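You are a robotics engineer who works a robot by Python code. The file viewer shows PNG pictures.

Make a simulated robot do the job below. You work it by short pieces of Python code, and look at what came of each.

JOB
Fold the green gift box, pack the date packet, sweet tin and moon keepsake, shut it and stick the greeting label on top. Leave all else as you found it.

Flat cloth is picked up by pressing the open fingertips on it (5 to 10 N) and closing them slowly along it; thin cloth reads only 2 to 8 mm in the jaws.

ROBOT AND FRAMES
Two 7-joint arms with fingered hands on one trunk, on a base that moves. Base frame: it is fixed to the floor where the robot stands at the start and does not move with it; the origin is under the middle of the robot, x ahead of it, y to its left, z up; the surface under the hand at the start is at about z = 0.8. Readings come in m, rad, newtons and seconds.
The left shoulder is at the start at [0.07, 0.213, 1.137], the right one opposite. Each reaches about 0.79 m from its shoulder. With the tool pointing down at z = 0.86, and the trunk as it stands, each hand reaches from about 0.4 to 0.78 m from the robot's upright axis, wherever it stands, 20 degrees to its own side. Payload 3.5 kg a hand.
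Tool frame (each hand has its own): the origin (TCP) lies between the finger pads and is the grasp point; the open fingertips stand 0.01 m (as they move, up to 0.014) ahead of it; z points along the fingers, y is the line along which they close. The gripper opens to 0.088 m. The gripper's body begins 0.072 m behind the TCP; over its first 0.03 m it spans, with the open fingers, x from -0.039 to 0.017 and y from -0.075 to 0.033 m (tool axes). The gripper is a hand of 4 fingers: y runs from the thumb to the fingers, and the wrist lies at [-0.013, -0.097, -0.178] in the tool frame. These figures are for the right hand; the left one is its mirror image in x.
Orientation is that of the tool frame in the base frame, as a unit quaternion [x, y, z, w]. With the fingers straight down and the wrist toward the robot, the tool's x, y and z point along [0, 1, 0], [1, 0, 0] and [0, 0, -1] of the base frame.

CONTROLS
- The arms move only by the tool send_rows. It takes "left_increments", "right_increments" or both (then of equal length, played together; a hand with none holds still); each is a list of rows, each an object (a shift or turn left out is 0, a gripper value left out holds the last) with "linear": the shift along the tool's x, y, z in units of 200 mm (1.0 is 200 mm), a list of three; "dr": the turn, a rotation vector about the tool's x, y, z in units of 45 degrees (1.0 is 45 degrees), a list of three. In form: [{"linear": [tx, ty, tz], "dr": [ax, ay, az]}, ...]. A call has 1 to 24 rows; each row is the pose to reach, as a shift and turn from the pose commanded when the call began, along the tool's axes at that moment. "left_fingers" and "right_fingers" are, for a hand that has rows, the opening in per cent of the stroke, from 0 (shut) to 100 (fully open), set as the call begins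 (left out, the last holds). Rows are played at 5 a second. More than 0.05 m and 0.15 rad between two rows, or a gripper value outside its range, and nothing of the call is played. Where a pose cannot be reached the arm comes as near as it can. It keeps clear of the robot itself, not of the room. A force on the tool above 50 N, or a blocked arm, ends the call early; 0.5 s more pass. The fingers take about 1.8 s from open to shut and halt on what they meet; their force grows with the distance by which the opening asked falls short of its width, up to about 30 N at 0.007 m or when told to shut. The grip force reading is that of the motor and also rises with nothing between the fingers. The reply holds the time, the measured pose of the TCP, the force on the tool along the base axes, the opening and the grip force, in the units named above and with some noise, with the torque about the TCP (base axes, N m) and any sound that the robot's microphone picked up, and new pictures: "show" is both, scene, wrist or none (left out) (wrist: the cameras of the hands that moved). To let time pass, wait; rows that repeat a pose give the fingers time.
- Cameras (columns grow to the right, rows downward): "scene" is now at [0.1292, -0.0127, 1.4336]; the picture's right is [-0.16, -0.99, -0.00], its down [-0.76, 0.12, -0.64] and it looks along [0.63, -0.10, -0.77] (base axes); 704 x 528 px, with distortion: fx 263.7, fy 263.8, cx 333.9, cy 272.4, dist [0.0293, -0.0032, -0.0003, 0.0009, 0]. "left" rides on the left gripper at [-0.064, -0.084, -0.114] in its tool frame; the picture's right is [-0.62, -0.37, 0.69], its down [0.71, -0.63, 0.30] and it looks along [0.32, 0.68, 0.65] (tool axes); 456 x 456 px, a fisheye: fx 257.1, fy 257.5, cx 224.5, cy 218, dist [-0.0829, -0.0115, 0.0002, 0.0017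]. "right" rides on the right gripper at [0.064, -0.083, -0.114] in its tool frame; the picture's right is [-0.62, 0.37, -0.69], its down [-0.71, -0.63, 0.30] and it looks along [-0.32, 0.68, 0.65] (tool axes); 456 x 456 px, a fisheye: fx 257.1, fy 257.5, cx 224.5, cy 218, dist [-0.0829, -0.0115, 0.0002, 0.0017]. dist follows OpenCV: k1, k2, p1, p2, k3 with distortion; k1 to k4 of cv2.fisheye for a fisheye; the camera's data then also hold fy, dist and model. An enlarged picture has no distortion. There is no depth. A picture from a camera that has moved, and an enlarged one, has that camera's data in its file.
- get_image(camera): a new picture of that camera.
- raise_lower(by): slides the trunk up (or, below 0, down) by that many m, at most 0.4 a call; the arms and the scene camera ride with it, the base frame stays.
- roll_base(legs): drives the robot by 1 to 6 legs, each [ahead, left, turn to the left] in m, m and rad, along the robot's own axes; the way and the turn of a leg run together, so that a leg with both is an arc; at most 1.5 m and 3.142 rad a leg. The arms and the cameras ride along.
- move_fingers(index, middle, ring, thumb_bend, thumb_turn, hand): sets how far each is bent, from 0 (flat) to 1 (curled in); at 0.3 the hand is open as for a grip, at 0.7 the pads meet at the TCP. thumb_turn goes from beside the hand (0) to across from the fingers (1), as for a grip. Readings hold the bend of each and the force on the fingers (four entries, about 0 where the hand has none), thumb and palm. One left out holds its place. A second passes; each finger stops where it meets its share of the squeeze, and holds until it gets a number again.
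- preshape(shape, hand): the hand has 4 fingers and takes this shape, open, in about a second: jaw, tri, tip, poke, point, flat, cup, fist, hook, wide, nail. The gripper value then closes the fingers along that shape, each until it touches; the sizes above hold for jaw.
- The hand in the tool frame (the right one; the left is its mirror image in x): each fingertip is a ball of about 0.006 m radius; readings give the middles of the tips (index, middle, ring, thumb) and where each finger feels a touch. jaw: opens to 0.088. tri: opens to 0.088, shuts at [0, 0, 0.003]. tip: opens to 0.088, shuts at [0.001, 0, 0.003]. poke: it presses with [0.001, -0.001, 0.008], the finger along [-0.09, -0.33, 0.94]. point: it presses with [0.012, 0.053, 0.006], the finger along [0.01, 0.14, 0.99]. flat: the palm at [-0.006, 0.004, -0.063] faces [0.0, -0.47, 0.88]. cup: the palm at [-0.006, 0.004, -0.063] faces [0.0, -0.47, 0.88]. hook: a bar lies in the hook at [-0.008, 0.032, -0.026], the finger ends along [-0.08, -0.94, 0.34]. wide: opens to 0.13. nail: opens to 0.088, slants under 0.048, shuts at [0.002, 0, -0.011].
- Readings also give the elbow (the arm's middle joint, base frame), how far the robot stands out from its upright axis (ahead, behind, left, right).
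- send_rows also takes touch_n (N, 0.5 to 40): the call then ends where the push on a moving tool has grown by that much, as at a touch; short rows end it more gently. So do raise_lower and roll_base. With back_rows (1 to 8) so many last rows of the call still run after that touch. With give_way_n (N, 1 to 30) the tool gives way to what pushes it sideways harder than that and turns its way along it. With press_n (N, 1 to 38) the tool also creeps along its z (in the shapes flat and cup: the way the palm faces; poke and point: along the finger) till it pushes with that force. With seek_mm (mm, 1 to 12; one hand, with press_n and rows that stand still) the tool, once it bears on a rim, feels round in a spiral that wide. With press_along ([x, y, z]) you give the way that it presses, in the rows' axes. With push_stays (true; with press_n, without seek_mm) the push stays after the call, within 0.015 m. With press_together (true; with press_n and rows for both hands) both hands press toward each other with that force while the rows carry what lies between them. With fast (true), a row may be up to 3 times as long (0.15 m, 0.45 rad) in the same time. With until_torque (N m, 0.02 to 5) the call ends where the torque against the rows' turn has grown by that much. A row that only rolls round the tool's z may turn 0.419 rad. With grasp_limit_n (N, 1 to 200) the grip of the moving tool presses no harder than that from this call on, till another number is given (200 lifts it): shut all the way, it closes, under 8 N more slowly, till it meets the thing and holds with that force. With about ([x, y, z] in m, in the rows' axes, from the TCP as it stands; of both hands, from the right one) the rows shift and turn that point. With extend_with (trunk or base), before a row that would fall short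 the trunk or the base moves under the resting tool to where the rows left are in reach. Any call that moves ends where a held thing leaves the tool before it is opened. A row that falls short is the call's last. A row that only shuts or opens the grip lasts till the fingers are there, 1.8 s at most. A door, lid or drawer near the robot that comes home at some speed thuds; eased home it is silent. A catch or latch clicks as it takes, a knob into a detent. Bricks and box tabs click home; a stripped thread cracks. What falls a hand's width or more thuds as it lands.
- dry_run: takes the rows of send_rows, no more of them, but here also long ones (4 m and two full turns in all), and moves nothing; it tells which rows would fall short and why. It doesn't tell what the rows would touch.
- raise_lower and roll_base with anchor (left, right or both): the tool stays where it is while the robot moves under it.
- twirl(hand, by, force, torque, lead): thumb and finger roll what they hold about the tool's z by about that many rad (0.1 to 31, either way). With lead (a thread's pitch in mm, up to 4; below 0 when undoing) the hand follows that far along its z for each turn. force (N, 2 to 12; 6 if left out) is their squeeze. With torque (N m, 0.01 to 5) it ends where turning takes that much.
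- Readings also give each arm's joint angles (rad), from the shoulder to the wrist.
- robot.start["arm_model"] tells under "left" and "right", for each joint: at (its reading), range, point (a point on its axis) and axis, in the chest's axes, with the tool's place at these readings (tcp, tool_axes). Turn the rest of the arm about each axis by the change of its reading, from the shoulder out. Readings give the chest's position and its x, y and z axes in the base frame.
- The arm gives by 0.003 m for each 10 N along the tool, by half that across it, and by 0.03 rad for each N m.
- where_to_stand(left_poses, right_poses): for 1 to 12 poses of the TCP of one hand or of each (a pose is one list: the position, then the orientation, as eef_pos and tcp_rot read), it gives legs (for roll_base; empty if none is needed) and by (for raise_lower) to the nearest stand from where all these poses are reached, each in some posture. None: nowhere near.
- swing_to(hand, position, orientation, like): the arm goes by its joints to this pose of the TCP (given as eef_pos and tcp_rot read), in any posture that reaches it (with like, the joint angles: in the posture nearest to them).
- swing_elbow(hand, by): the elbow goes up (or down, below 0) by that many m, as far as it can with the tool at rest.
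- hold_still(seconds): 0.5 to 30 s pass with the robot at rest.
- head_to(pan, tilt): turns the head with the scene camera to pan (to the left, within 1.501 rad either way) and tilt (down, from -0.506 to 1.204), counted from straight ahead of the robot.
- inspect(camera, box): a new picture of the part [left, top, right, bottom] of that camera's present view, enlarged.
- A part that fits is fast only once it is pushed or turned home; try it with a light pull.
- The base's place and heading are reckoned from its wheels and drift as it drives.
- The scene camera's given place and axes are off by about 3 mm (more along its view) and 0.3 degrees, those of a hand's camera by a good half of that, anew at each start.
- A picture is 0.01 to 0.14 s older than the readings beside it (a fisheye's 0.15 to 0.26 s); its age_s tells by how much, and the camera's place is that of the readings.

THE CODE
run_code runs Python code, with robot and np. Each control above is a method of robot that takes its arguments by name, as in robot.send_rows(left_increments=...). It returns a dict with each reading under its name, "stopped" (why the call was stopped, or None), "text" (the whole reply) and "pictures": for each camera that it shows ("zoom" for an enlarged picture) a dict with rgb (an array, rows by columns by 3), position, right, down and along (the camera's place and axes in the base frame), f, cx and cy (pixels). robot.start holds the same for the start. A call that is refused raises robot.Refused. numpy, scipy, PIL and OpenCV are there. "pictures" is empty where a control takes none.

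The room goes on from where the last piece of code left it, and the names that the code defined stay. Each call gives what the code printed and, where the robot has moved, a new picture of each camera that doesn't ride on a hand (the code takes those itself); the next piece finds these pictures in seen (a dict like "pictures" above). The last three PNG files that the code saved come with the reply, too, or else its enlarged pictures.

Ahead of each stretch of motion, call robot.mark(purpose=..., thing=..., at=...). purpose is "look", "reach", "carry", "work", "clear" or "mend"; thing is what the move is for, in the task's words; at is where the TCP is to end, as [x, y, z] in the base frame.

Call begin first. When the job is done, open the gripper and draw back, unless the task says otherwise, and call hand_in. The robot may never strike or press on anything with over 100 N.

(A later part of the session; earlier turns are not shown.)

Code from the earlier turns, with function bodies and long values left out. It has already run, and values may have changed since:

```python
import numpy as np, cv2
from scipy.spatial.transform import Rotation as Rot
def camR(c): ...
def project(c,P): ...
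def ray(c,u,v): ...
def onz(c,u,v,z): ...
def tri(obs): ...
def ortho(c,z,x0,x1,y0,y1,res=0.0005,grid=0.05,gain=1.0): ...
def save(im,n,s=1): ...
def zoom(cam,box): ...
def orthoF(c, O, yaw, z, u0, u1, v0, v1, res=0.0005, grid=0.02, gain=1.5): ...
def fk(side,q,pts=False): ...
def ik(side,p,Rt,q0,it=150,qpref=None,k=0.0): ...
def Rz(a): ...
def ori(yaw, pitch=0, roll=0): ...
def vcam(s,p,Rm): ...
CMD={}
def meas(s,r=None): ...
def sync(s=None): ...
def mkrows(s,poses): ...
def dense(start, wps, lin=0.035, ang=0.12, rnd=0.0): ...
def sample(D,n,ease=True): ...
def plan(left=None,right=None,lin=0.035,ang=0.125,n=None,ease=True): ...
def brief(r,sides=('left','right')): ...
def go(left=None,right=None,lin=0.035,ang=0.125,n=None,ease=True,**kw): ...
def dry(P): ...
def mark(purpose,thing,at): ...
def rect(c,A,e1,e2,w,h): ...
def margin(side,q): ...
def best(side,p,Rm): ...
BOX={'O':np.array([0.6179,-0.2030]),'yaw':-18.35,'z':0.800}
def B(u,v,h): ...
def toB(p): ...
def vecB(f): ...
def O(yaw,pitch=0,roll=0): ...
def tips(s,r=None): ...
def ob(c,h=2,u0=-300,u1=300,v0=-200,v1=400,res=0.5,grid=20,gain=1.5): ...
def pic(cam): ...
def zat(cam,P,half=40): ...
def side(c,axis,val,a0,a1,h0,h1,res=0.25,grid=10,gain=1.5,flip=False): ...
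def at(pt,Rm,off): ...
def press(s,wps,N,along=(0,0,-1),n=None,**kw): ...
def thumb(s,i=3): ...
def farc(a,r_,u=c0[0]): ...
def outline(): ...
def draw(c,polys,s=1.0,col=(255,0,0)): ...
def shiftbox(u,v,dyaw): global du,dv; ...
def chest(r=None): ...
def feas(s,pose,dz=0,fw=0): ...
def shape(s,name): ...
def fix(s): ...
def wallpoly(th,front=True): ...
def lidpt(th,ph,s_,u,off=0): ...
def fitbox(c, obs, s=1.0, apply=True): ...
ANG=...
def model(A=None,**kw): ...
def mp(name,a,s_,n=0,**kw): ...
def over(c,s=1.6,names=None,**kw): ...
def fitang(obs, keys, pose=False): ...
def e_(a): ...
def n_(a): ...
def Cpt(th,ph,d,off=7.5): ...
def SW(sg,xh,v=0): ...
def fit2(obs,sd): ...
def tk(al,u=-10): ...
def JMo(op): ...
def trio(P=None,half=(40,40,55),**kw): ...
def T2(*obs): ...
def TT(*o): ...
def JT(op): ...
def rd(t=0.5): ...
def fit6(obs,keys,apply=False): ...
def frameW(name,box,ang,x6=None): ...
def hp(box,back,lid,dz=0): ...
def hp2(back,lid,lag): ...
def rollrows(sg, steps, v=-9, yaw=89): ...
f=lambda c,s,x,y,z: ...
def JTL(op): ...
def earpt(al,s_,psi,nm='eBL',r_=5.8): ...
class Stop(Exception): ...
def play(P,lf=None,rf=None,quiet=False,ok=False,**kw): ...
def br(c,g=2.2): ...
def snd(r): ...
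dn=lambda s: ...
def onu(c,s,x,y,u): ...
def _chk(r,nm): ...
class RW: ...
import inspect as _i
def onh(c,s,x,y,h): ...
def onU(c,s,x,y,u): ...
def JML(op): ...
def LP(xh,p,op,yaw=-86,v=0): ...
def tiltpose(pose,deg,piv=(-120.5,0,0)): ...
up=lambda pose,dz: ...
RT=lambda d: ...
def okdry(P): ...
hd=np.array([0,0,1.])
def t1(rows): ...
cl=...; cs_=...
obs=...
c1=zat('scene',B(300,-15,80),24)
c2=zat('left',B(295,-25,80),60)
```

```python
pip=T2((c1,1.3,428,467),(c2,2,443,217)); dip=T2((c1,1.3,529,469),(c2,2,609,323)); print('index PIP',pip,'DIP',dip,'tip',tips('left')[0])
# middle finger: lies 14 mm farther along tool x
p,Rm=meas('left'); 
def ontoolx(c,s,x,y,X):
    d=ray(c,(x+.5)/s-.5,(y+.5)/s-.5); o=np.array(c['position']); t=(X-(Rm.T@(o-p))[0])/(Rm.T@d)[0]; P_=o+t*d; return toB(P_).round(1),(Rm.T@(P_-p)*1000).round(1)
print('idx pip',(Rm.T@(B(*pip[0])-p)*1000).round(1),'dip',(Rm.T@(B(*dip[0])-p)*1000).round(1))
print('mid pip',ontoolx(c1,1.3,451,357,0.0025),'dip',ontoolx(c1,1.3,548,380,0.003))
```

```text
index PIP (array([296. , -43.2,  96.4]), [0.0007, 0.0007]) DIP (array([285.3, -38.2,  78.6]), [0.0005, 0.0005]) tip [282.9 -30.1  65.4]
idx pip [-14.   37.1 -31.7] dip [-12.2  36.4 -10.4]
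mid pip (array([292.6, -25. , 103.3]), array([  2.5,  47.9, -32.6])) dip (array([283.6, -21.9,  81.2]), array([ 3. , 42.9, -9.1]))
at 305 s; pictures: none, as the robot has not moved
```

```python
CIRC={'tip':((31.8,3.0),6.0),'dip':((42.9,-9.1),6.5),'pip':((47.9,-32.6),7.5),'mcp':((28,-68),8.0)}
def circ2(p):
    t=np.radians(p); Y=np.array([-np.cos(t),np.sin(t)]); Z=np.array([-np.sin(t),-np.cos(t)])
    return {k:(v[0][0]*Y+v[0][1]*Z,v[1]) for k,v in CIRC.items()}   # (outward, up) from TCP
def flapTCP(org,ang,p,who,r_,keys,gap=0):
    # panel from org at absolute angle ang; circle `who` at distance r_ along it; tangent from below
    e=np.array([np.cos(np.radians(ang)),np.sin(np.radians(ang))]); nn=np.array([e[1],-e[0]]); C=circ2(p)
    s_=r_-C[who][0]@e; d=max(1.4+gap+C[k][1]-C[k][0]@nn for k in keys)
    return np.array(org)+e*s_+nn*d
def hinge(a): return np.array([-120.5+239*np.cos(np.radians(a)),1.5+239*np.sin(np.radians(a))])
def LT(uh,p,yaw,v): return (B(uh[0],v,uh[1]),O(yaw,p))
print('now',toB(CMD['left'][0]))
steps=[] # (tilt cmd, tcp uh, pitch, yaw, v)
steps.append((15.5,np.array([311,39.5]),35,-76,-32))
steps.append((15.5,flapTCP(hinge(16.2),16.8,35,'pip',133,['pip'],8),35,-80,-26))
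steps.append((11,flapTCP(hinge(11.5),28,35,'pip',134,['pip']),35,-82,-22))
steps.append((5,flapTCP(hinge(5),42,35,'pip',135,['pip']),35,-84,-18))
steps.append((0,flapTCP(hinge(0),55,35,'pip',136,['pip','dip']),35,-86,-14))
steps.append((0,flapTCP(hinge(0),68,34,'pip',142,['pip','dip']),34,-88,-11))
steps.append((0,flapTCP(hinge(0),80,33,'dip',128,['pip','dip','tip']),33,-89,-9))
steps.append((0,flapTCP(hinge(0),90,32,'dip',136,['pip','dip','tip']),32,-89,-9))
for s_ in steps: 
    C=circ2(s_[2]); print(s_[0],s_[1].round(),{k:(s_[1]+c[0]).round().tolist() for k,c in C.items()},'thumb',(s_[1]+np.array([33*np.cos(np.radians(s_[2]))-2,-33*np.sin(np.radians(s_[2]))-2.5])).round())
```

```text
now [311.92195208 -34.50894968  49.70150666]
15.5 [311.  40.] {'tip': [283.0, 55.0], 'dip': [281.0, 72.0], 'pip': [290.0, 94.0], 'mcp': [327.0, 111.0]} thumb [336.  18.]
15.5 [262.  36.] {'tip': [234.0, 52.0], 'dip': [232.0, 68.0], 'pip': [241.0, 90.0], 'mcp': [278.0, 108.0]} thumb [287.  15.]
11 [257.  50.] {'tip': [229.0, 66.0], 'dip': [227.0, 82.0], 'pip': [236.0, 104.0], 'mcp': [273.0, 122.0]} thumb [282.  29.]
5 [244.  52.] {'tip': [217.0, 68.0], 'dip': [214.0, 84.0], 'pip': [224.0, 106.0], 'mcp': [260.0, 124.0]} thumb [269.  30.]
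0 [224.  54.] {'tip': [197.0, 69.0], 'dip': [194.0, 86.0], 'pip': [204.0, 108.0], 'mcp': [240.0, 125.0]} thumb [249.  32.]
0 [201.  76.] {'tip': [173.0, 91.0], 'dip': [171.0, 108.0], 'pip': [180.0, 130.0], 'mcp': [216.0, 148.0]} thumb [227.  55.]
0 [180.  95.] {'tip': [151.0, 110.0], 'dip': [149.0, 126.0], 'pip': [157.0, 149.0], 'mcp': [193.0, 167.0]} thumb [205.  75.]
0 [158. 107.] {'tip': [129.0, 121.0], 'dip': [126.0, 138.0], 'pip': [135.0, 160.0], 'mcp': [170.0, 180.0]} thumb [184.  87.]
at 305 s; pictures: none, as the robot has not moved
```

```python
def seq(start,wps,ns):
    out=[]; a=start
    for b,n in zip(wps,ns):
        rv=Rot.from_matrix(a[1].T@b[1]).as_rotvec()
        for i in range(1,n+1): out.append((a[0]+(b[0]-a[0])*i/n,a[1]@Rot.from_rotvec(rv*i/n).as_matrix()))
        a=b
    return out
ns=[2,3,2,2,2,2,2,3]
PL=seq(CMD['left'],[LT(s_[1],*s_[2:]) for s_ in steps],ns)
dzs=[0,0,0,0,0.001,0.003,0.004,0.004]
PR=seq(CMD['right'],[up(RT(s_[0]),-d) for s_,d in zip(steps,dzs)],ns)
P={'left':PL,'right':PR}
if okdry(P):
    mark('work','left side wall of the gift box',PL[-1][0])
    r=play(P)
    print(tips('left'),tips('right'))
    cs_=zat('scene',B(60,0,60),90); cl=pic('left')
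    save(cs_,'a.png',1.3); save(cl,'b.png',2)
```

```text
every row is in reach
left fingertips at the last pose, as now bent (base frame): [[0.558, -0.04, 0.922], [0.572, -0.043, 0.922], [0.586, -0.045, 0.925], [0.576, 0.013, 0.887]]
right fingertips at the last pose, as now bent (base frame): [[0.503, -0.268, 0.809], [0.516, -0.271, 0.807], [0.53, -0.274, 0.811], [0.503, -0.286, 0.805]]
t 309.4 stopped: None
  left p [ 0.5694 -0.0136  0.9077] err mm [ 0.6 -1.   0.7] deg 0.2 F [-0.3, 0.5, -0.3] open 0.0524 ff [0.0, 0.9, 0.0, 0.1, 0.0, 0.0] q [1.7, 0.81, 0.2, 1.71, -0.8, -0.6, -1.9]
  right p [ 0.5063 -0.2775  0.8121] err mm [-0.5  0.1  2.5] deg 0.4 F [-0.4, -0.1, 8.5] open 0.0091 ff [3.2, 4.8, 0.7, 0.0, 7.3, 8.6] q [1.52, 0.45, 0.37, 1.45, -0.48, -0.52, -1.93]
  * left_touch [None, [0.0093, 0.0476, -0.0027], None, None]
  * right_touch [[0.0054, 0.0063, 0.0012], [-0.0087, 0.0033, 0.0031], [-0.0234, 0.0039, -0.0008], [0.0015, -0.0034, 0.0018]]
  * left joints allow a turn about the tool's z of [1.92, -1.745]
  * right joints allow a turn about the tool's z of [5.934, -1.92]
[[127.9 -12.8 122.4]
 [128.2   0.5 122. ]
 [129.4  15.4 125.2]
 [184.1  -8.6  88.1]] [[-105.1  -11.8   13.2]
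 [-105.8    1.8   11.7]
 [-105.2   15.7   13.4]
 [-121.5   -8.1    7.8]]
at 309 s; pictures: scene, a.png, b.png
```

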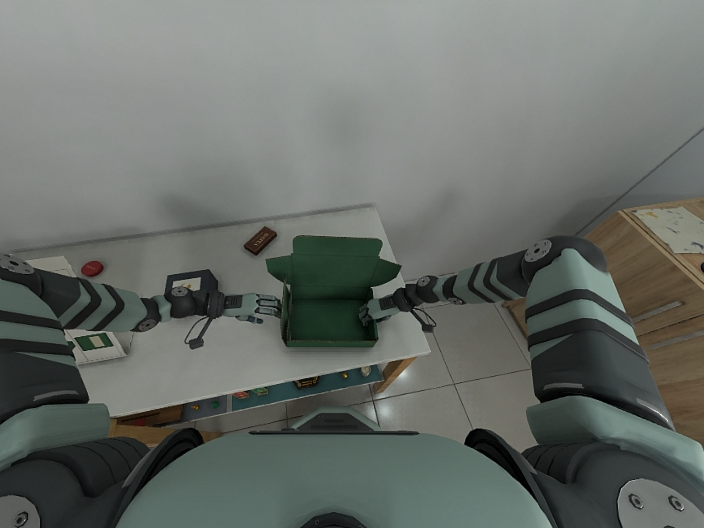

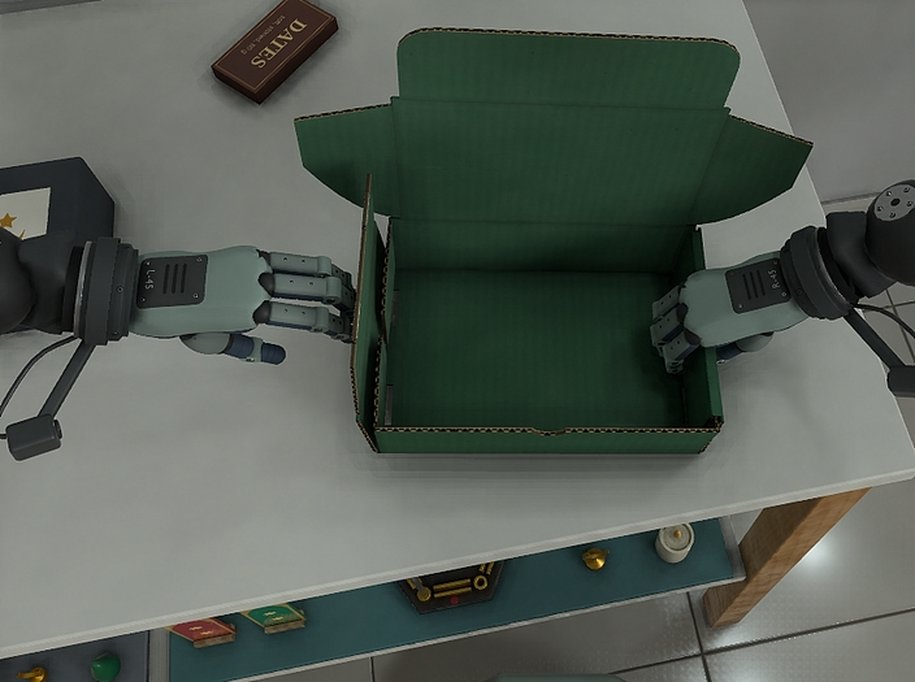

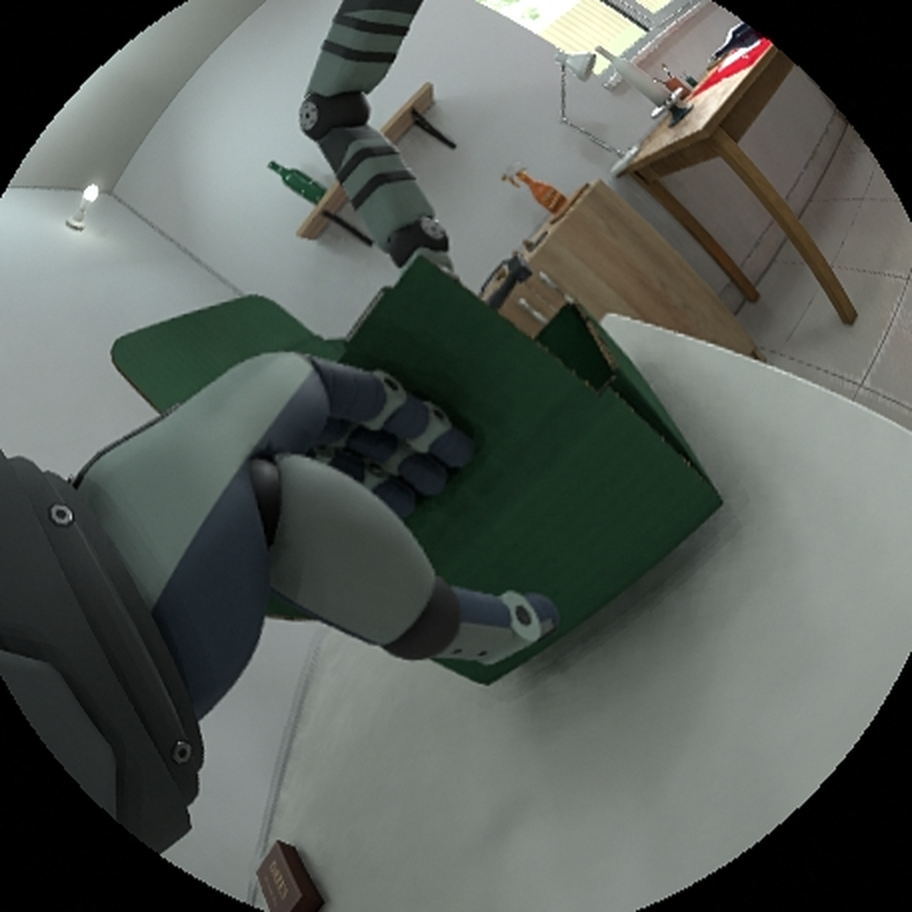

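```python
c1=zat('scene',B(110,0,70),36)
save(c1,'a.png',1.3)
obs=[(cs_,1.3,378,452,'base',119,-75),(cs_,1.3,701,452,'base',-119,-75),(cs_,1.3,376,431,'front',115.5,73),(cs_,1.3,716,430,'front',-115.5,73),(cs_,1.3,389,217,'back',115.5,73),(cs_,1.3,392,97,'lid',108,145),(cs_,1.3,729,109,'lid',-108,145),(cl,2,722,503,'base',119,-75),(cl,2,487,683,'base',119,75),(cl,2,418,253,'innerL',-70,70),(cs_,1.3,352,380,'innerL',-70,70),(cs_,1.3,370,175,'innerL',70,70),(cl,2,606,392,'sideL',-75.5,73)]
ANG.update(sideL=85,stripL=4,innerL=4)
x=fit6(obs,['sideL','innerL','front','back','lid'])
```

```text
shift [ 2.1  7.1 10. ] rot [ 0.8 -5.   3.1] {'sideL': np.float64(83.9), 'innerL': np.float64(3.8), 'front': np.float64(85.9), 'back': np.float64(86.0), 'lid': np.float64(2.1)} res [-0.5, 1.4, -0.0, 1.0, -0.4, -0.5, 2.4, 0.3, 0.6, 0.0, -0.8, 0.5, 0.7, -0.7, 0.5, 1.0, -1.7, 1.7, 2.4, -1.4, 0.3, -3.9, -0.8, -0.8, 1.9, -0.6]
corners [[116.0, 88.0, 23.0], [124.0, -61.0, 21.0], [-112.0, -74.0, -0.0], [-120.0, 76.0, 2.0]]
at 309 s; pictures: a.png
```

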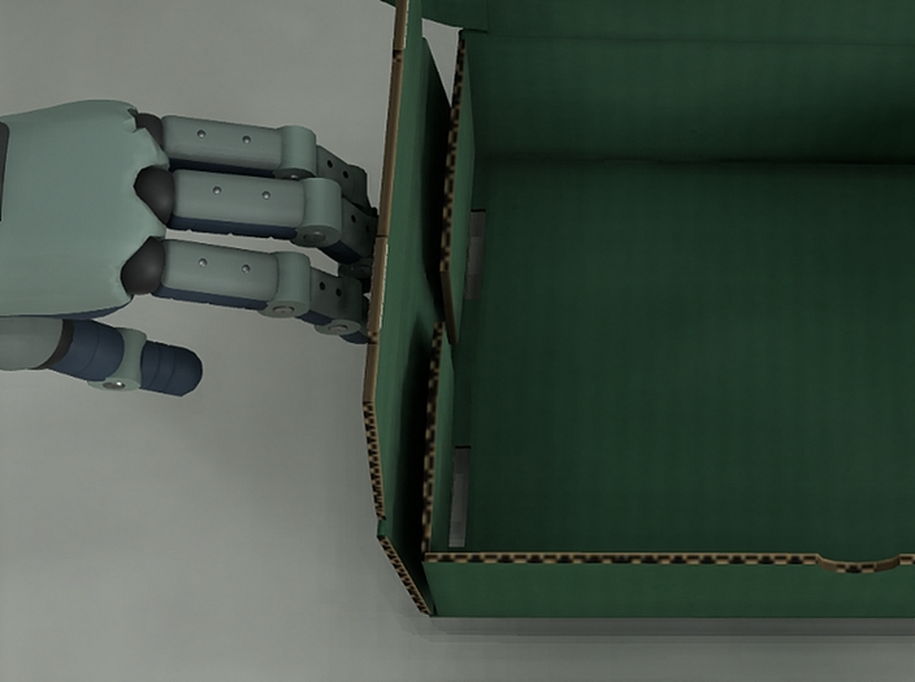

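```python
shiftbox(2.9,7.3,-3.1); vdir=B(0,1000,0)-B(0,0,0); udir=B(1000,0,0)-B(0,0,0); print(BOX, toB(meas('right')[0]), toB(CMD['left'][0]))
E=lambda a:np.array([np.cos(np.radians(a)),np.sin(np.radians(a))])
def rollT(ph,p,r_=52,who='tip',th=90):
    org=np.array([119,1.5])+73*E(th)+8*E(th+ph/2)
    return flapTCP(org,th+ph,p,who,r_,['tip','dip'] if ph<40 else ['tip'])
st2=[(0,32,56,'dip'),(15,32,46,'tip'),(30,32,50,'tip'),(45,32,52,'tip'),(60,31,52,'tip'),(75,30,50,'tip'),(90,28,46,'tip'),(105,24,44,'tip'),(122,18,44,'tip')]
for ph,p_,r_,w in st2:
    T=rollT(ph,p_,r_,w); C=circ2(p_); print(ph,T.round(),{k:(T+c[0]-[119,0]).round().tolist() for k,c in C.items()},'thumb',(T-[119,0]+np.array([33*np.cos(np.radians(p_))-2,-33*np.sin(np.radians(p_))-2.5])).round())
```

```text
{'O': array([ 0.54786794, -0.16705478]), 'yaw': np.float64(-16.827292054137047), 'z': 0.8}
{'O': array([ 0.54786794, -0.16705478]), 'yaw': np.float64(-16.827292054137047), 'z': 0.8} [-117.7495562    -7.81553482   12.1       ] [153.95061094 -24.66155428 107.04922589]
0 [158. 108.] {'tip': [11.0, 122.0], 'dip': [8.0, 138.0], 'pip': [16.0, 161.0], 'mcp': [52.0, 181.0]} thumb [65. 88.]
15 [142. 114.] {'tip': [-6.0, 129.0], 'dip': [-9.0, 145.0], 'pip': [-1.0, 168.0], 'mcp': [35.0, 187.0]} thumb [49. 94.]
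30 [127. 115.] {'tip': [-21.0, 129.0], 'dip': [-24.0, 145.0], 'pip': [-15.0, 168.0], 'mcp': [20.0, 187.0]} thumb [34. 95.]
45 [113. 110.] {'tip': [-35.0, 124.0], 'dip': [-38.0, 140.0], 'pip': [-29.0, 163.0], 'mcp': [6.0, 182.0]} thumb [20. 90.]
60 [102. 100.] {'tip': [-45.0, 114.0], 'dip': [-49.0, 130.0], 'pip': [-41.0, 153.0], 'mcp': [-6.0, 173.0]} thumb [10. 81.]
75 [97. 88.] {'tip': [-51.0, 101.0], 'dip': [-55.0, 117.0], 'pip': [-47.0, 140.0], 'mcp': [-12.0, 161.0]} thumb [ 4. 69.]
90 [97. 75.] {'tip': [-52.0, 88.0], 'dip': [-56.0, 103.0], 'pip': [-49.0, 127.0], 'mcp': [-15.0, 148.0]} thumb [ 5. 57.]
105 [99. 65.] {'tip': [-51.0, 75.0], 'dip': [-56.0, 91.0], 'pip': [-51.0, 114.0], 'mcp': [-18.0, 138.0]} thumb [ 8. 49.]
122 [102.  54.] {'tip': [-48.0, 61.0], 'dip': [-55.0, 76.0], 'pip': [-53.0, 100.0], 'mcp': [-23.0, 128.0]} thumb [12. 42.]
at 309 s; pictures: none, as the robot has not moved
```

```python
CIRC={'tip':((35.3,3.0),6.0),'dip':((45.5,-9.1),6.5),'pip':((49.5,-32.6),7.5),'mcp':((28,-68),8.0)}
wl=[LT(rollT(ph,p_,r_,w),p_,-88,-9) for ph,p_,r_,w in st2[:6]]
PL=seq(CMD['left'],wl,[4,2,1,1,1,2])
Rn=up(tiltpose(CMD['right'],-5,(-119,0,0)),-0.002)
PR=seq(CMD['right'],[Rn,Rn],[4,7])
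P={'left':PL,'right':PR}
if okdry(P):
    mark('work','left inner wall of the gift box',PL[-1][0])
    r=play(P,lf=46)
    print(tips('left'),tips('right'))
    cs_=zat('scene',B(40,0,60),80); cl=pic('left')
    save(cs_,'a.png',1.3); save(cl,'b.png',2)
```

```text
every row is in reach
left fingertips at the last pose, as now bent (base frame): [[0.557, -0.096, 0.9], [0.57, -0.101, 0.9], [0.584, -0.103, 0.903], [0.576, -0.043, 0.868]]
right fingertips at the last pose, as now bent (base frame): [[0.503, -0.266, 0.806], [0.517, -0.271, 0.805], [0.53, -0.274, 0.808], [0.504, -0.285, 0.803]]
t 312.1 stopped: None
  left p [ 0.5691 -0.0712  0.8866] err mm [ 1.  -2.3  0.7] deg 0.3 F [0.7, 0.6, 2.0] open 0.0606 ff [0.0, 2.0, 0.1, 0.0, 0.0, 0.0] q [1.61, 0.65, 0.3, 1.64, -0.76, -0.49, -1.86]
  right p [ 0.5074 -0.2755  0.8128] err mm [0.4 1.3 5.3] deg 0.9 F [-2.0, -0.4, 13.7] open 0.0091 ff [2.9, 4.7, 0.6, 0.1, 8.2, 11.1] q [1.57, 0.4, 0.34, 1.49, -0.41, -0.45, -1.91]
  * left_touch [None, [0.0065, 0.0375, 0.0096], None, None]
  * right_touch [[0.0047, 0.0061, 0.0015], [-0.0087, 0.0041, 0.0031], [-0.0232, 0.0031, -0.001], [-0.0007, -0.0051, 0.0026]]
  * left joints allow a turn about the tool's z of [2.094, -1.745]
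  * right joints allow a turn about the tool's z of [5.934, -1.92]
  * heard click, click
[[ 64.7 -11.8 103.4]
 [ 65.    3.2 102.6]
 [ 67.6  16.4 104.7]
 [127.9  -8.3  64.4]] [[-106.6  -12.8   13.1]
 [-106.7    0.9   11.7]
 [-105.2   14.7   13.3]
 [-124.5   -8.4    9.1]]
at 312 s; pictures: scene, a.png, b.png
```

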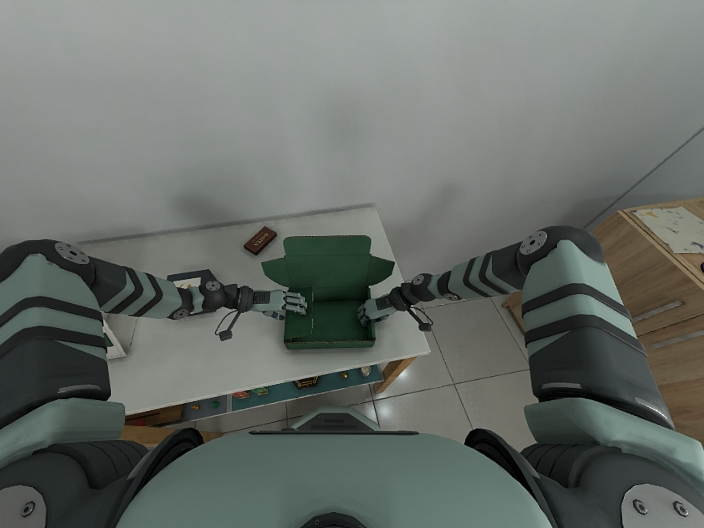

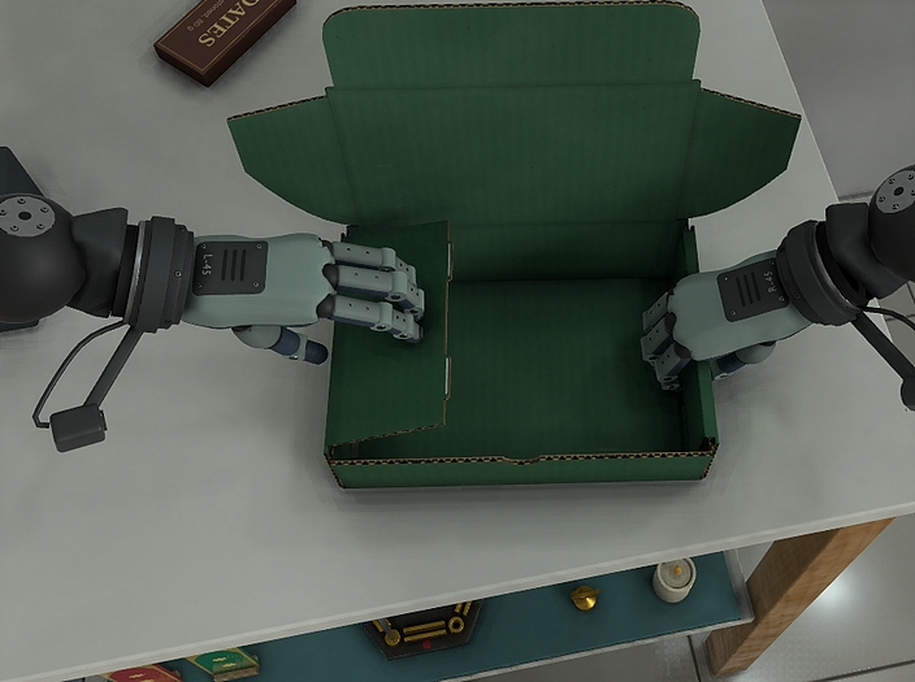

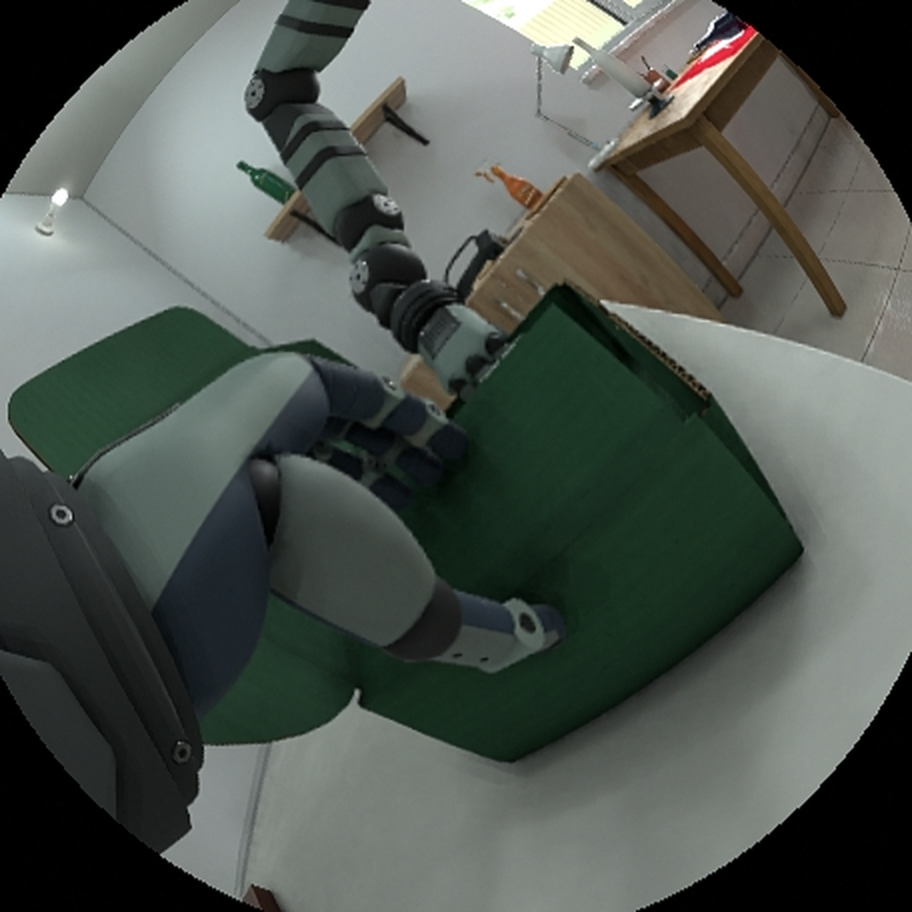

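```python
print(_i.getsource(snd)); print(type(robot))
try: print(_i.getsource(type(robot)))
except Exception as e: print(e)
obs=[(cs_,1.3,342,488,'base',119,-75),(cs_,1.3,704,478,'base',-119,-75),(cs_,1.3,329,461,'front',115.5,73),(cs_,1.3,713,451,'front',-115.5,73),(cs_,1.3,689,219,'back',-115.5,73),(cs_,1.3,327,87,'lid',108,145),(cs_,1.3,700,81,'lid',-108,145),(cl,2,803,549,'base',119,-75),(cl,2,512,761,'base',119,75),(cs_,1.3,445,425,'innerL',-70,70),(cs_,1.3,447,222,'innerL',70,70),(cl,2,560,283,'innerL',-70,70),(cl,2,702,414,'sideL',-75.5,73),(cl,2,360,705,'sideL',75.5,73),(cs_,1.3,324,454,'sideL',-75.5,73)]
ANG.update(sideL=90,stripL=37,innerL=37)
x=fit6(obs,['sideL','innerL','front','back','lid'])
c1=zat('scene',B(100,-60,70),14); c2=zat('scene',B(-110,-55,40),14)
save(br(c1,1.8),'a.png',1.3); save(br(c2,1.8),'b.png',1.3)
```

```text
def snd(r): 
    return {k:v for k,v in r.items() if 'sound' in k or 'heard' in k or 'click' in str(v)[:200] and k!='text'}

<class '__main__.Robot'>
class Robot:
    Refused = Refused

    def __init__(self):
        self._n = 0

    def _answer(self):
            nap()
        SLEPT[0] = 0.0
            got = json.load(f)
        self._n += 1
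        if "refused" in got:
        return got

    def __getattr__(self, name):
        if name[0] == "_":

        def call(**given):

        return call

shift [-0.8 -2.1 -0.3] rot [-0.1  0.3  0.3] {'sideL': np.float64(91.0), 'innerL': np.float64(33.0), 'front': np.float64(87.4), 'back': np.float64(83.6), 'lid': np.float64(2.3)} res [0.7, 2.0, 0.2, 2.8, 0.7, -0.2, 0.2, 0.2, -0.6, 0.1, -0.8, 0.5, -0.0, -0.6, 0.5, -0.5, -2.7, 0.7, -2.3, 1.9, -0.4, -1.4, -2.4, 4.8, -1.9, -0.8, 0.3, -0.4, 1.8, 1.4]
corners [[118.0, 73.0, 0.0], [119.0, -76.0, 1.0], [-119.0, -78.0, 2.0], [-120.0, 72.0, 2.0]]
at 312 s; pictures: a.png, b.png
```

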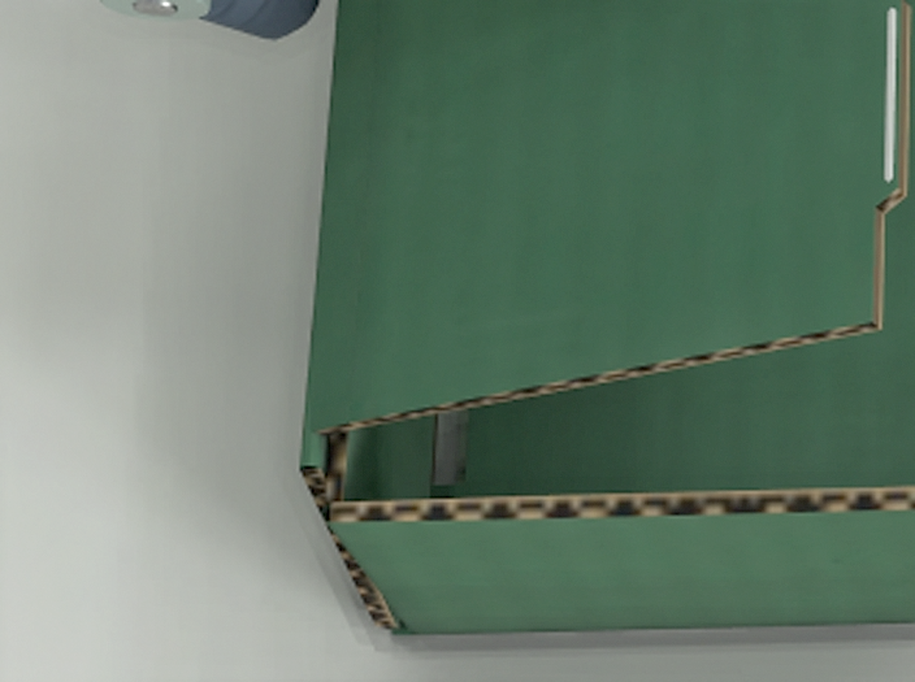

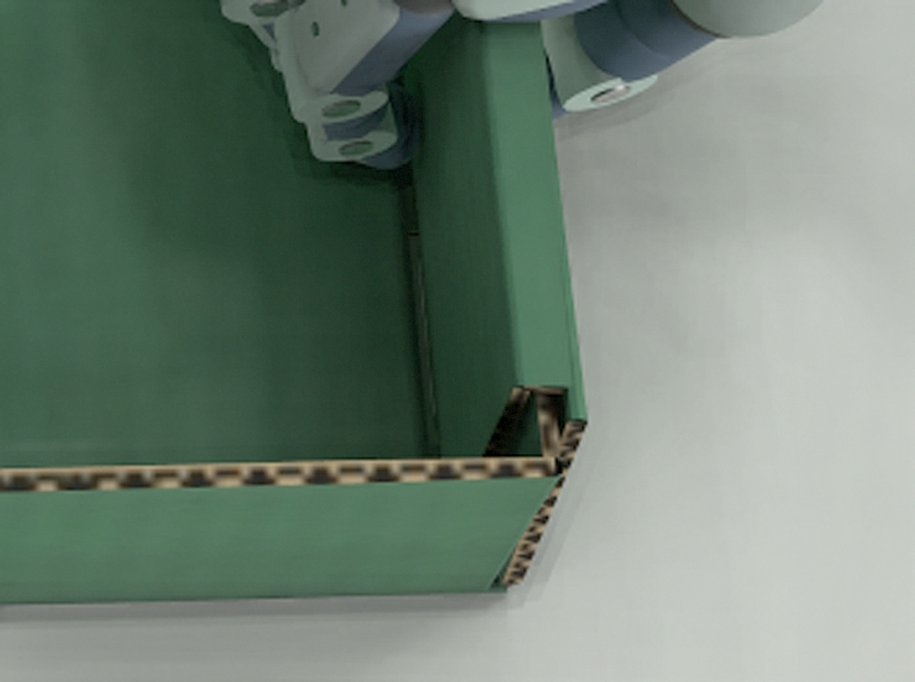

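```python
shiftbox(-0.6,-1.8,-0.2); vdir=B(0,1000,0)-B(0,0,0); udir=B(1000,0,0)-B(0,0,0)
def TL(xh,p,op,v=-9): return at(SW(1,xh,v),O(-89,p),JTL(op))
s1=[TL((9,56),27,0.0605),TL((9,44),20,0.0605)]
s2=[TL((9,44),20,0.040),TL((9,33),12,0.040)]
s3=[TL((8.5,31),12,0.032),TL((8.5,12),9,0.032)]
okdry({'left':s1+s2+s3})
mark('work','left inner wall of the gift box',s3[-1][0])
r=play({'left':seq(CMD['left'],s1,[2,3])},touch_n=6); print(tips('left'))
if not r['stopped']:
    r=play({'left':seq(CMD['left'],s2,[1,3])},lf=31,touch_n=6); print(tips('left'))
if not r['stopped']:
    r=play({'left':seq(CMD['left'],s3,[1,3])},lf=25,touch_n=6); print(tips('left'))
c1=zat('scene',B(80,0,50),36); cr=zat('right',B(100,0,50),80)
save(br(c1,1.6),'a.png',1.3); save(br(cr,1.3),'b.png',1.6)
```

```text
{'O': array([ 0.54597132, -0.16710801]), 'yaw': np.float64(-17.027292054137046), 'z': 0.8}
every row is in reach
left fingertips at the last pose, as now bent (base frame): [[0.555, -0.097, 0.821], [0.568, -0.102, 0.821], [0.582, -0.104, 0.824], [0.58, -0.029, 0.809]]
t 313.8 stopped: None
  left p [ 0.5664 -0.0741  0.8597] err mm [1.1 0.2 1.4] deg 0.3 F [0.1, -0.8, 1.8] open 0.0599 ff [0.6, 1.6, 0.0, 0.0, 0.0, 0.1] q [1.65, 0.55, 0.28, 1.67, -0.61, -0.38, -1.87]
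  * left_touch [[-0.0047, 0.033, 0.008], [0.0107, 0.0356, 0.008], None, None]
  * right_touch [[0.0051, 0.0065, 0.0004], [-0.0087, 0.0042, 0.0031], [-0.0223, 0.0026, -0.0011], [0.0003, -0.0038, 0.0027]]
  * left joints allow a turn about the tool's z of [1.92, -1.571]
[[ 59.4 -12.5  70.5]
 [ 60.5   2.8  70. ]
 [ 61.6  15.8  72.1]
 [128.3  -8.3  43. ]]
t 315.4 stopped: None
  left p [ 0.57   -0.0666  0.8423] err mm [ 2.4 -0.4  1.9] deg 0.5 F [0.5, 1.5, 3.7] open 0.0453 ff [2.3, 0.2, 0.0, 0.0, 2.5, 0.0] q [1.68, 0.48, 0.25, 1.69, -0.52, -0.29, -1.86]
  * left_touch [[-0.0052, 0.0277, 0.0056], None, None, [0.0007, -0.0186, 0.0023]]
  * right_touch [[0.0052, 0.0065, 0.0006], [-0.0088, 0.0037, 0.0022], [-0.0218, 0.003, -0.0011], [0.0003, -0.0049, 0.0031]]
  * left joints allow a turn about the tool's z of [1.92, -1.571]
[[ 72.  -10.9  45.6]
 [ 70.8   2.7  46.5]
 [ 72.   16.8  49.8]
 [125.2  -6.3  35.3]]
t 317.0 stopped: stopped in row 4 (left hand): the force on the tool changed by as much as was asked; the commanded pose now lies on the row's line, as far along as the tool got
  left p [ 0.5712 -0.0598  0.8275] err mm [ 2.8  3.5 10.1] deg 0.5 F [1.3, 5.1, 0.9] open 0.0271 ff [4.1, 0.8, 0.0, 0.1, 10.2, 0.0] q [1.66, 0.46, 0.24, 1.66, -0.5, -0.27, -1.85]
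  * left_touch [[-0.0052, 0.0155, 0.0038], [0.0088, 0.0163, 0.0035], None, [0.0005, -0.0086, 0.0027]]
  * right_touch [[0.0058, 0.0047, 0.0004], [-0.0096, 0.0038, 0.0024], [-0.0217, 0.0034, 0.0008], [-0.0006, -0.0052, 0.0026]]
  * left joints allow a turn about the tool's z of [2.094, -1.571]
  * stopped in row 4 (left hand) the force on the tool changed by as much as was asked; the commanded pose now lies on the row's line, as far along as the tool got
[[ 90.9 -12.2  28.1]
 [ 89.6   2.7  28.7]
 [ 86.6  16.2  31.4]
 [122.3  -7.6  24.4]]
at 317 s; pictures: scene, a.png, b.png
```

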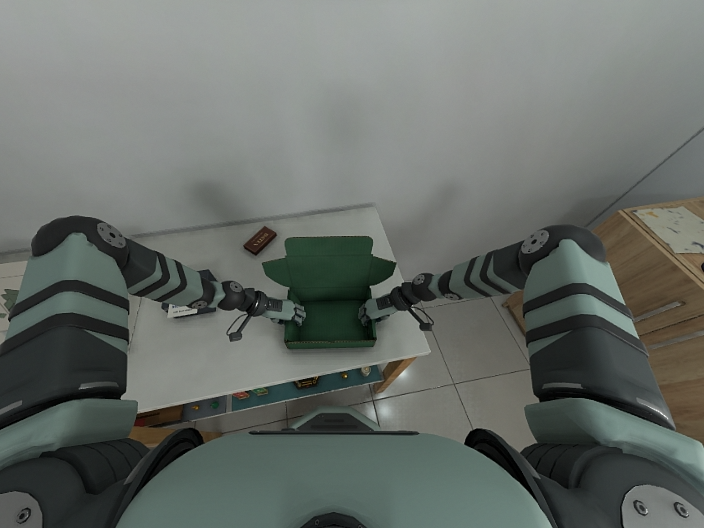

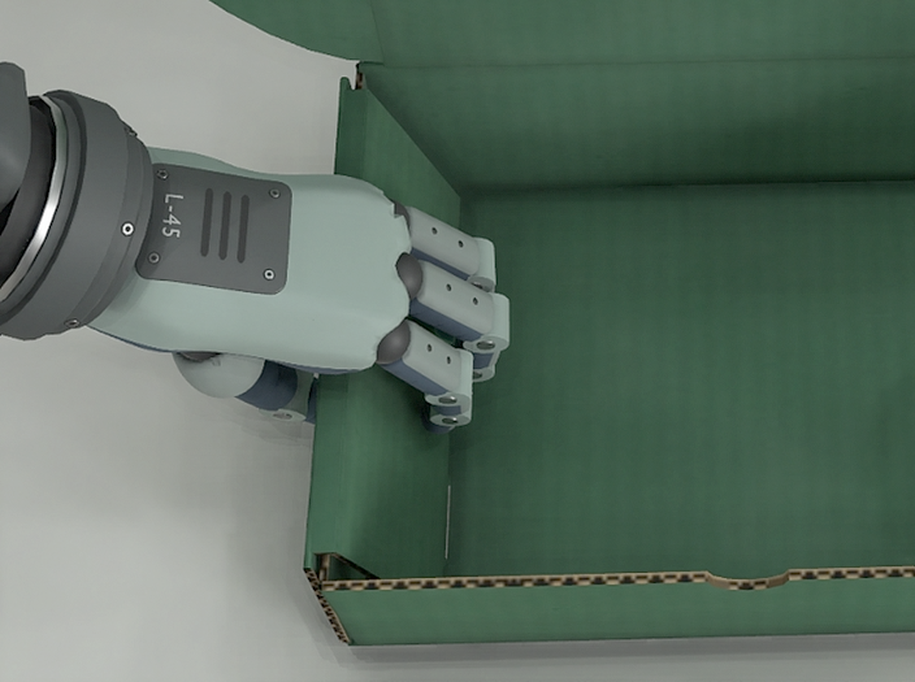

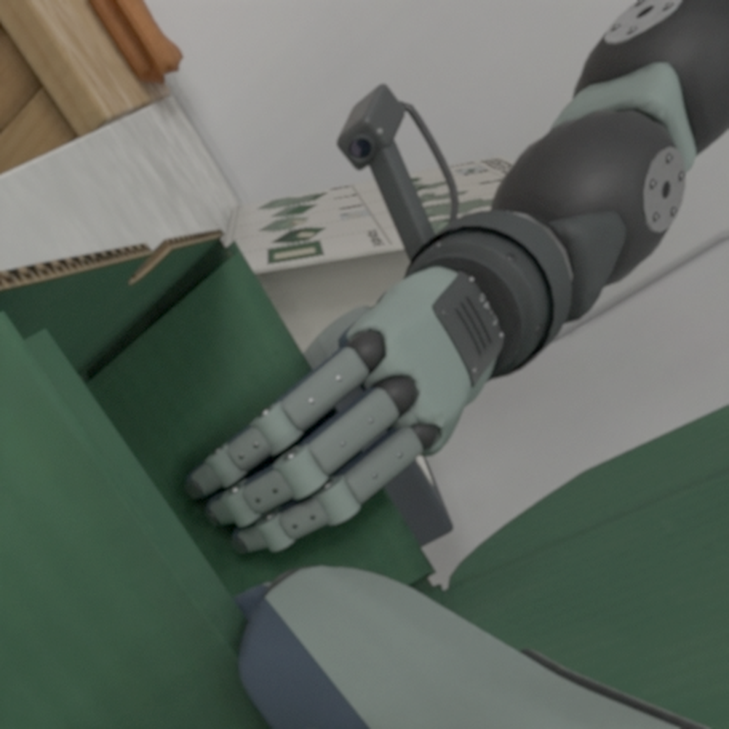

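```python
fix('left'); T=toB(CMD['left'][0]); print(T)
w1=(B(T[0]+4,T[1]-2,T[2]-2),O(-89,9)); w2=(B(T[0]+3,T[1]-2,16.5),O(-89,9))
mark('work','left inner wall of the gift box',B(114,T[1]-2,16))
r=play({'left':seq(CMD['left'],[w1,w2],[1,3])}); print(tips('left'))
if r['left_force'][2]<15:
    w3=(B(113,T[1]-2,16.5),O(-89,10))
    r=play({'left':seq(CMD['left'],[w3,w3],[2,4])},lf=0); print(tips('left'),r['right_force'])
c1=zat('scene',B(105,-30,30),20); cr=zat('right',B(100,0,50),80)
save(br(c1,1.8),'a.png',1.3); save(br(cr,1.3),'b.png',1.6)
```

```text
[108.67756786  -7.23731597  27.5       ]
t 318.4 stopped: None
  left p [ 0.5681 -0.0611  0.8188] err mm [-1.7 -3.5  2.3] deg 0.4 F [-0.1, -0.9, 2.0] open 0.0262 ff [0.7, 0.4, 0.3, 0.0, 1.0, 0.1] q [1.63, 0.45, 0.24, 1.64, -0.5, -0.26, -1.86]
  * left_touch [[-0.0044, 0.0166, 0.0039], [0.0094, 0.017, 0.0048], None, [-0.0007, -0.011, 0.0032]]
  * right_touch [[0.0054, 0.0045, 0.0013], [-0.0091, 0.0043, 0.0015], [-0.022, 0.0033, 0.0001], [0.0001, -0.005, 0.0033]]
  * left joints allow a turn about the tool's z of [2.094, -1.571]
[[ 85.4 -15.1  18.2]
 [ 86.4  -1.2  19.3]
 [ 86.6  13.9  22.1]
 [122.9 -10.   13.7]]
t 320.1 stopped: None
  left p [ 0.5677 -0.0536  0.8159] err mm [-2.5  2.8 -0.6] deg 0.3 F [1.3, 7.3, 0.2] open 0.0144 ff [10.2, 3.2, 2.4, 0.0, 24.0, 0.5] q [1.62, 0.46, 0.24, 1.63, -0.52, -0.28, -1.86]
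  * left_mean force [2.08, 7.64, 0.13]
  * left_touch [[-0.0051, 0.0082, 0.0009], [0.0098, 0.0081, 0.0], [0.0236, 0.0079, -0.0018], [-0.0002, -0.0024, 0.0]]
  * right_mean force [-1.81, -6.18, 4.54]
  * right_touch [[0.006, 0.0039, 0.0005], [-0.0094, 0.0029, 0.0019], [-0.0216, 0.0024, -0.0005], [0.0004, -0.0063, 0.0041]]
  * left joints allow a turn about the tool's z of [2.094, -1.571]
[[104.2 -17.   17.1]
 [103.2  -2.6  17.1]
 [103.8  10.7  18.1]
 [120.2 -12.5  15.2]] [-1.4, -6.0, 4.6]
at 320 s; pictures: scene, a.png, b.png
```

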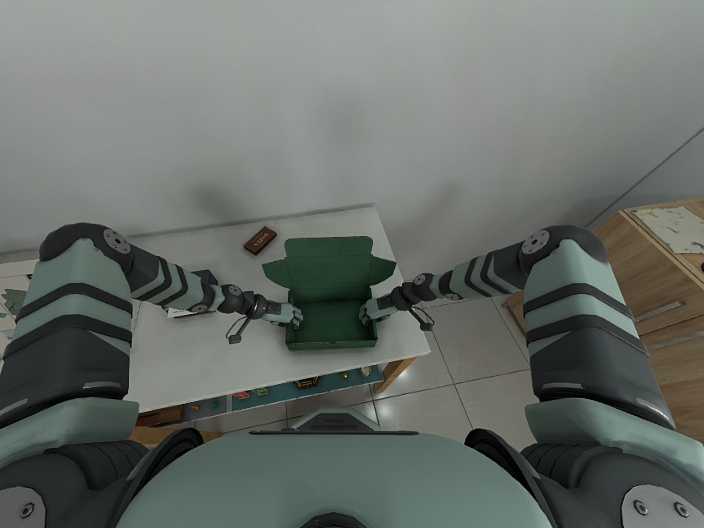

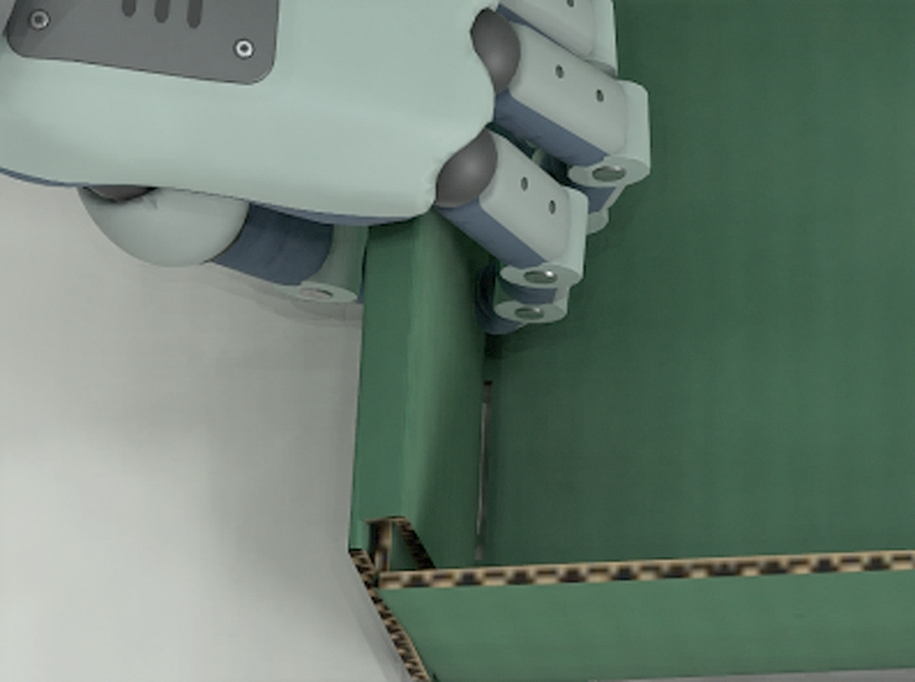

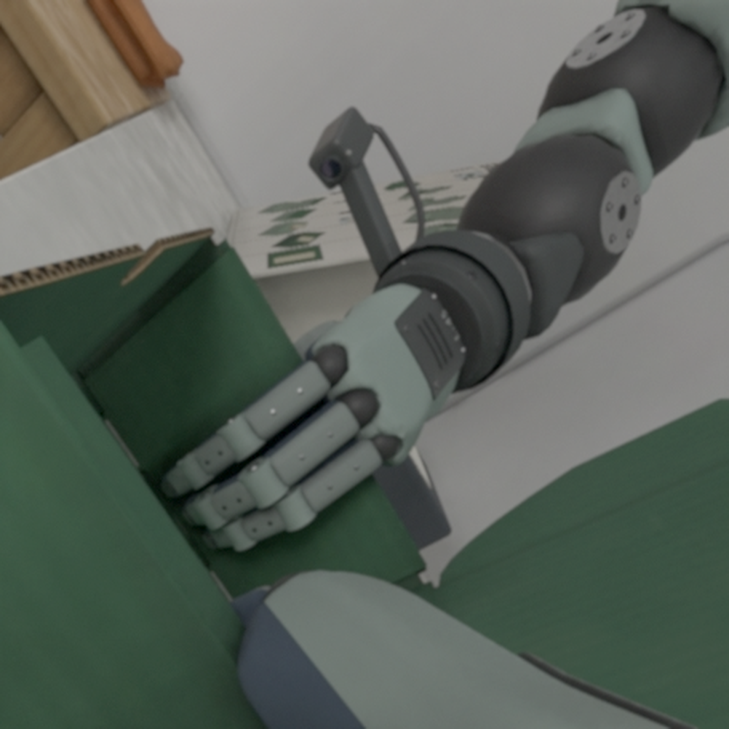

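```python
T=CMD['left']; w=(T[0]+udir*0.003,T[1])
mark('work','left inner wall of the gift box',w[0]-hd*0.004)
r=press('left',[w],18,n=5,grasp_limit_n=10); print(tips('left'),r['right_force'])
c1=zat('scene',B(105,-30,30),20); cr=zat('right',B(110,0,10),45)
save(br(c1,1.8),'a.png',1.3); save(br(cr,1.6),'b.png',1.6)
```

```text
t 321.6 stopped: None
  left p [ 0.5702 -0.0553  0.8121] err mm [-0.9 -1.8 -4.4] deg 0.6 F [1.3, 6.6, 16.4] open 0.0188 ff [2.3, 0.0, 0.9, 0.1, 10.2, 7.5] q [1.6, 0.46, 0.24, 1.6, -0.53, -0.29, -1.87]
  * left_touch [[-0.0058, 0.0072, 0.0008], None, [0.0232, 0.0063, -0.0011], [-0.0005, -0.0016, 0.0009]]
  * right_touch [[0.0052, 0.0038, 0.001], [-0.0082, 0.0033, 0.0019], [-0.0232, 0.0023, -0.0004], [0.0, -0.0061, 0.0023]]
  * left joints allow a turn about the tool's z of [2.094, -1.745]
  * heard click, click
[[101.8 -14.6  13. ]
 [ 98.2  -0.2  12.7]
 [102.4  14.3  14.2]
 [119.2 -10.4  10.9]] [0.0, -4.9, 4.7]
at 322 s; pictures: scene, a.png, b.png
```

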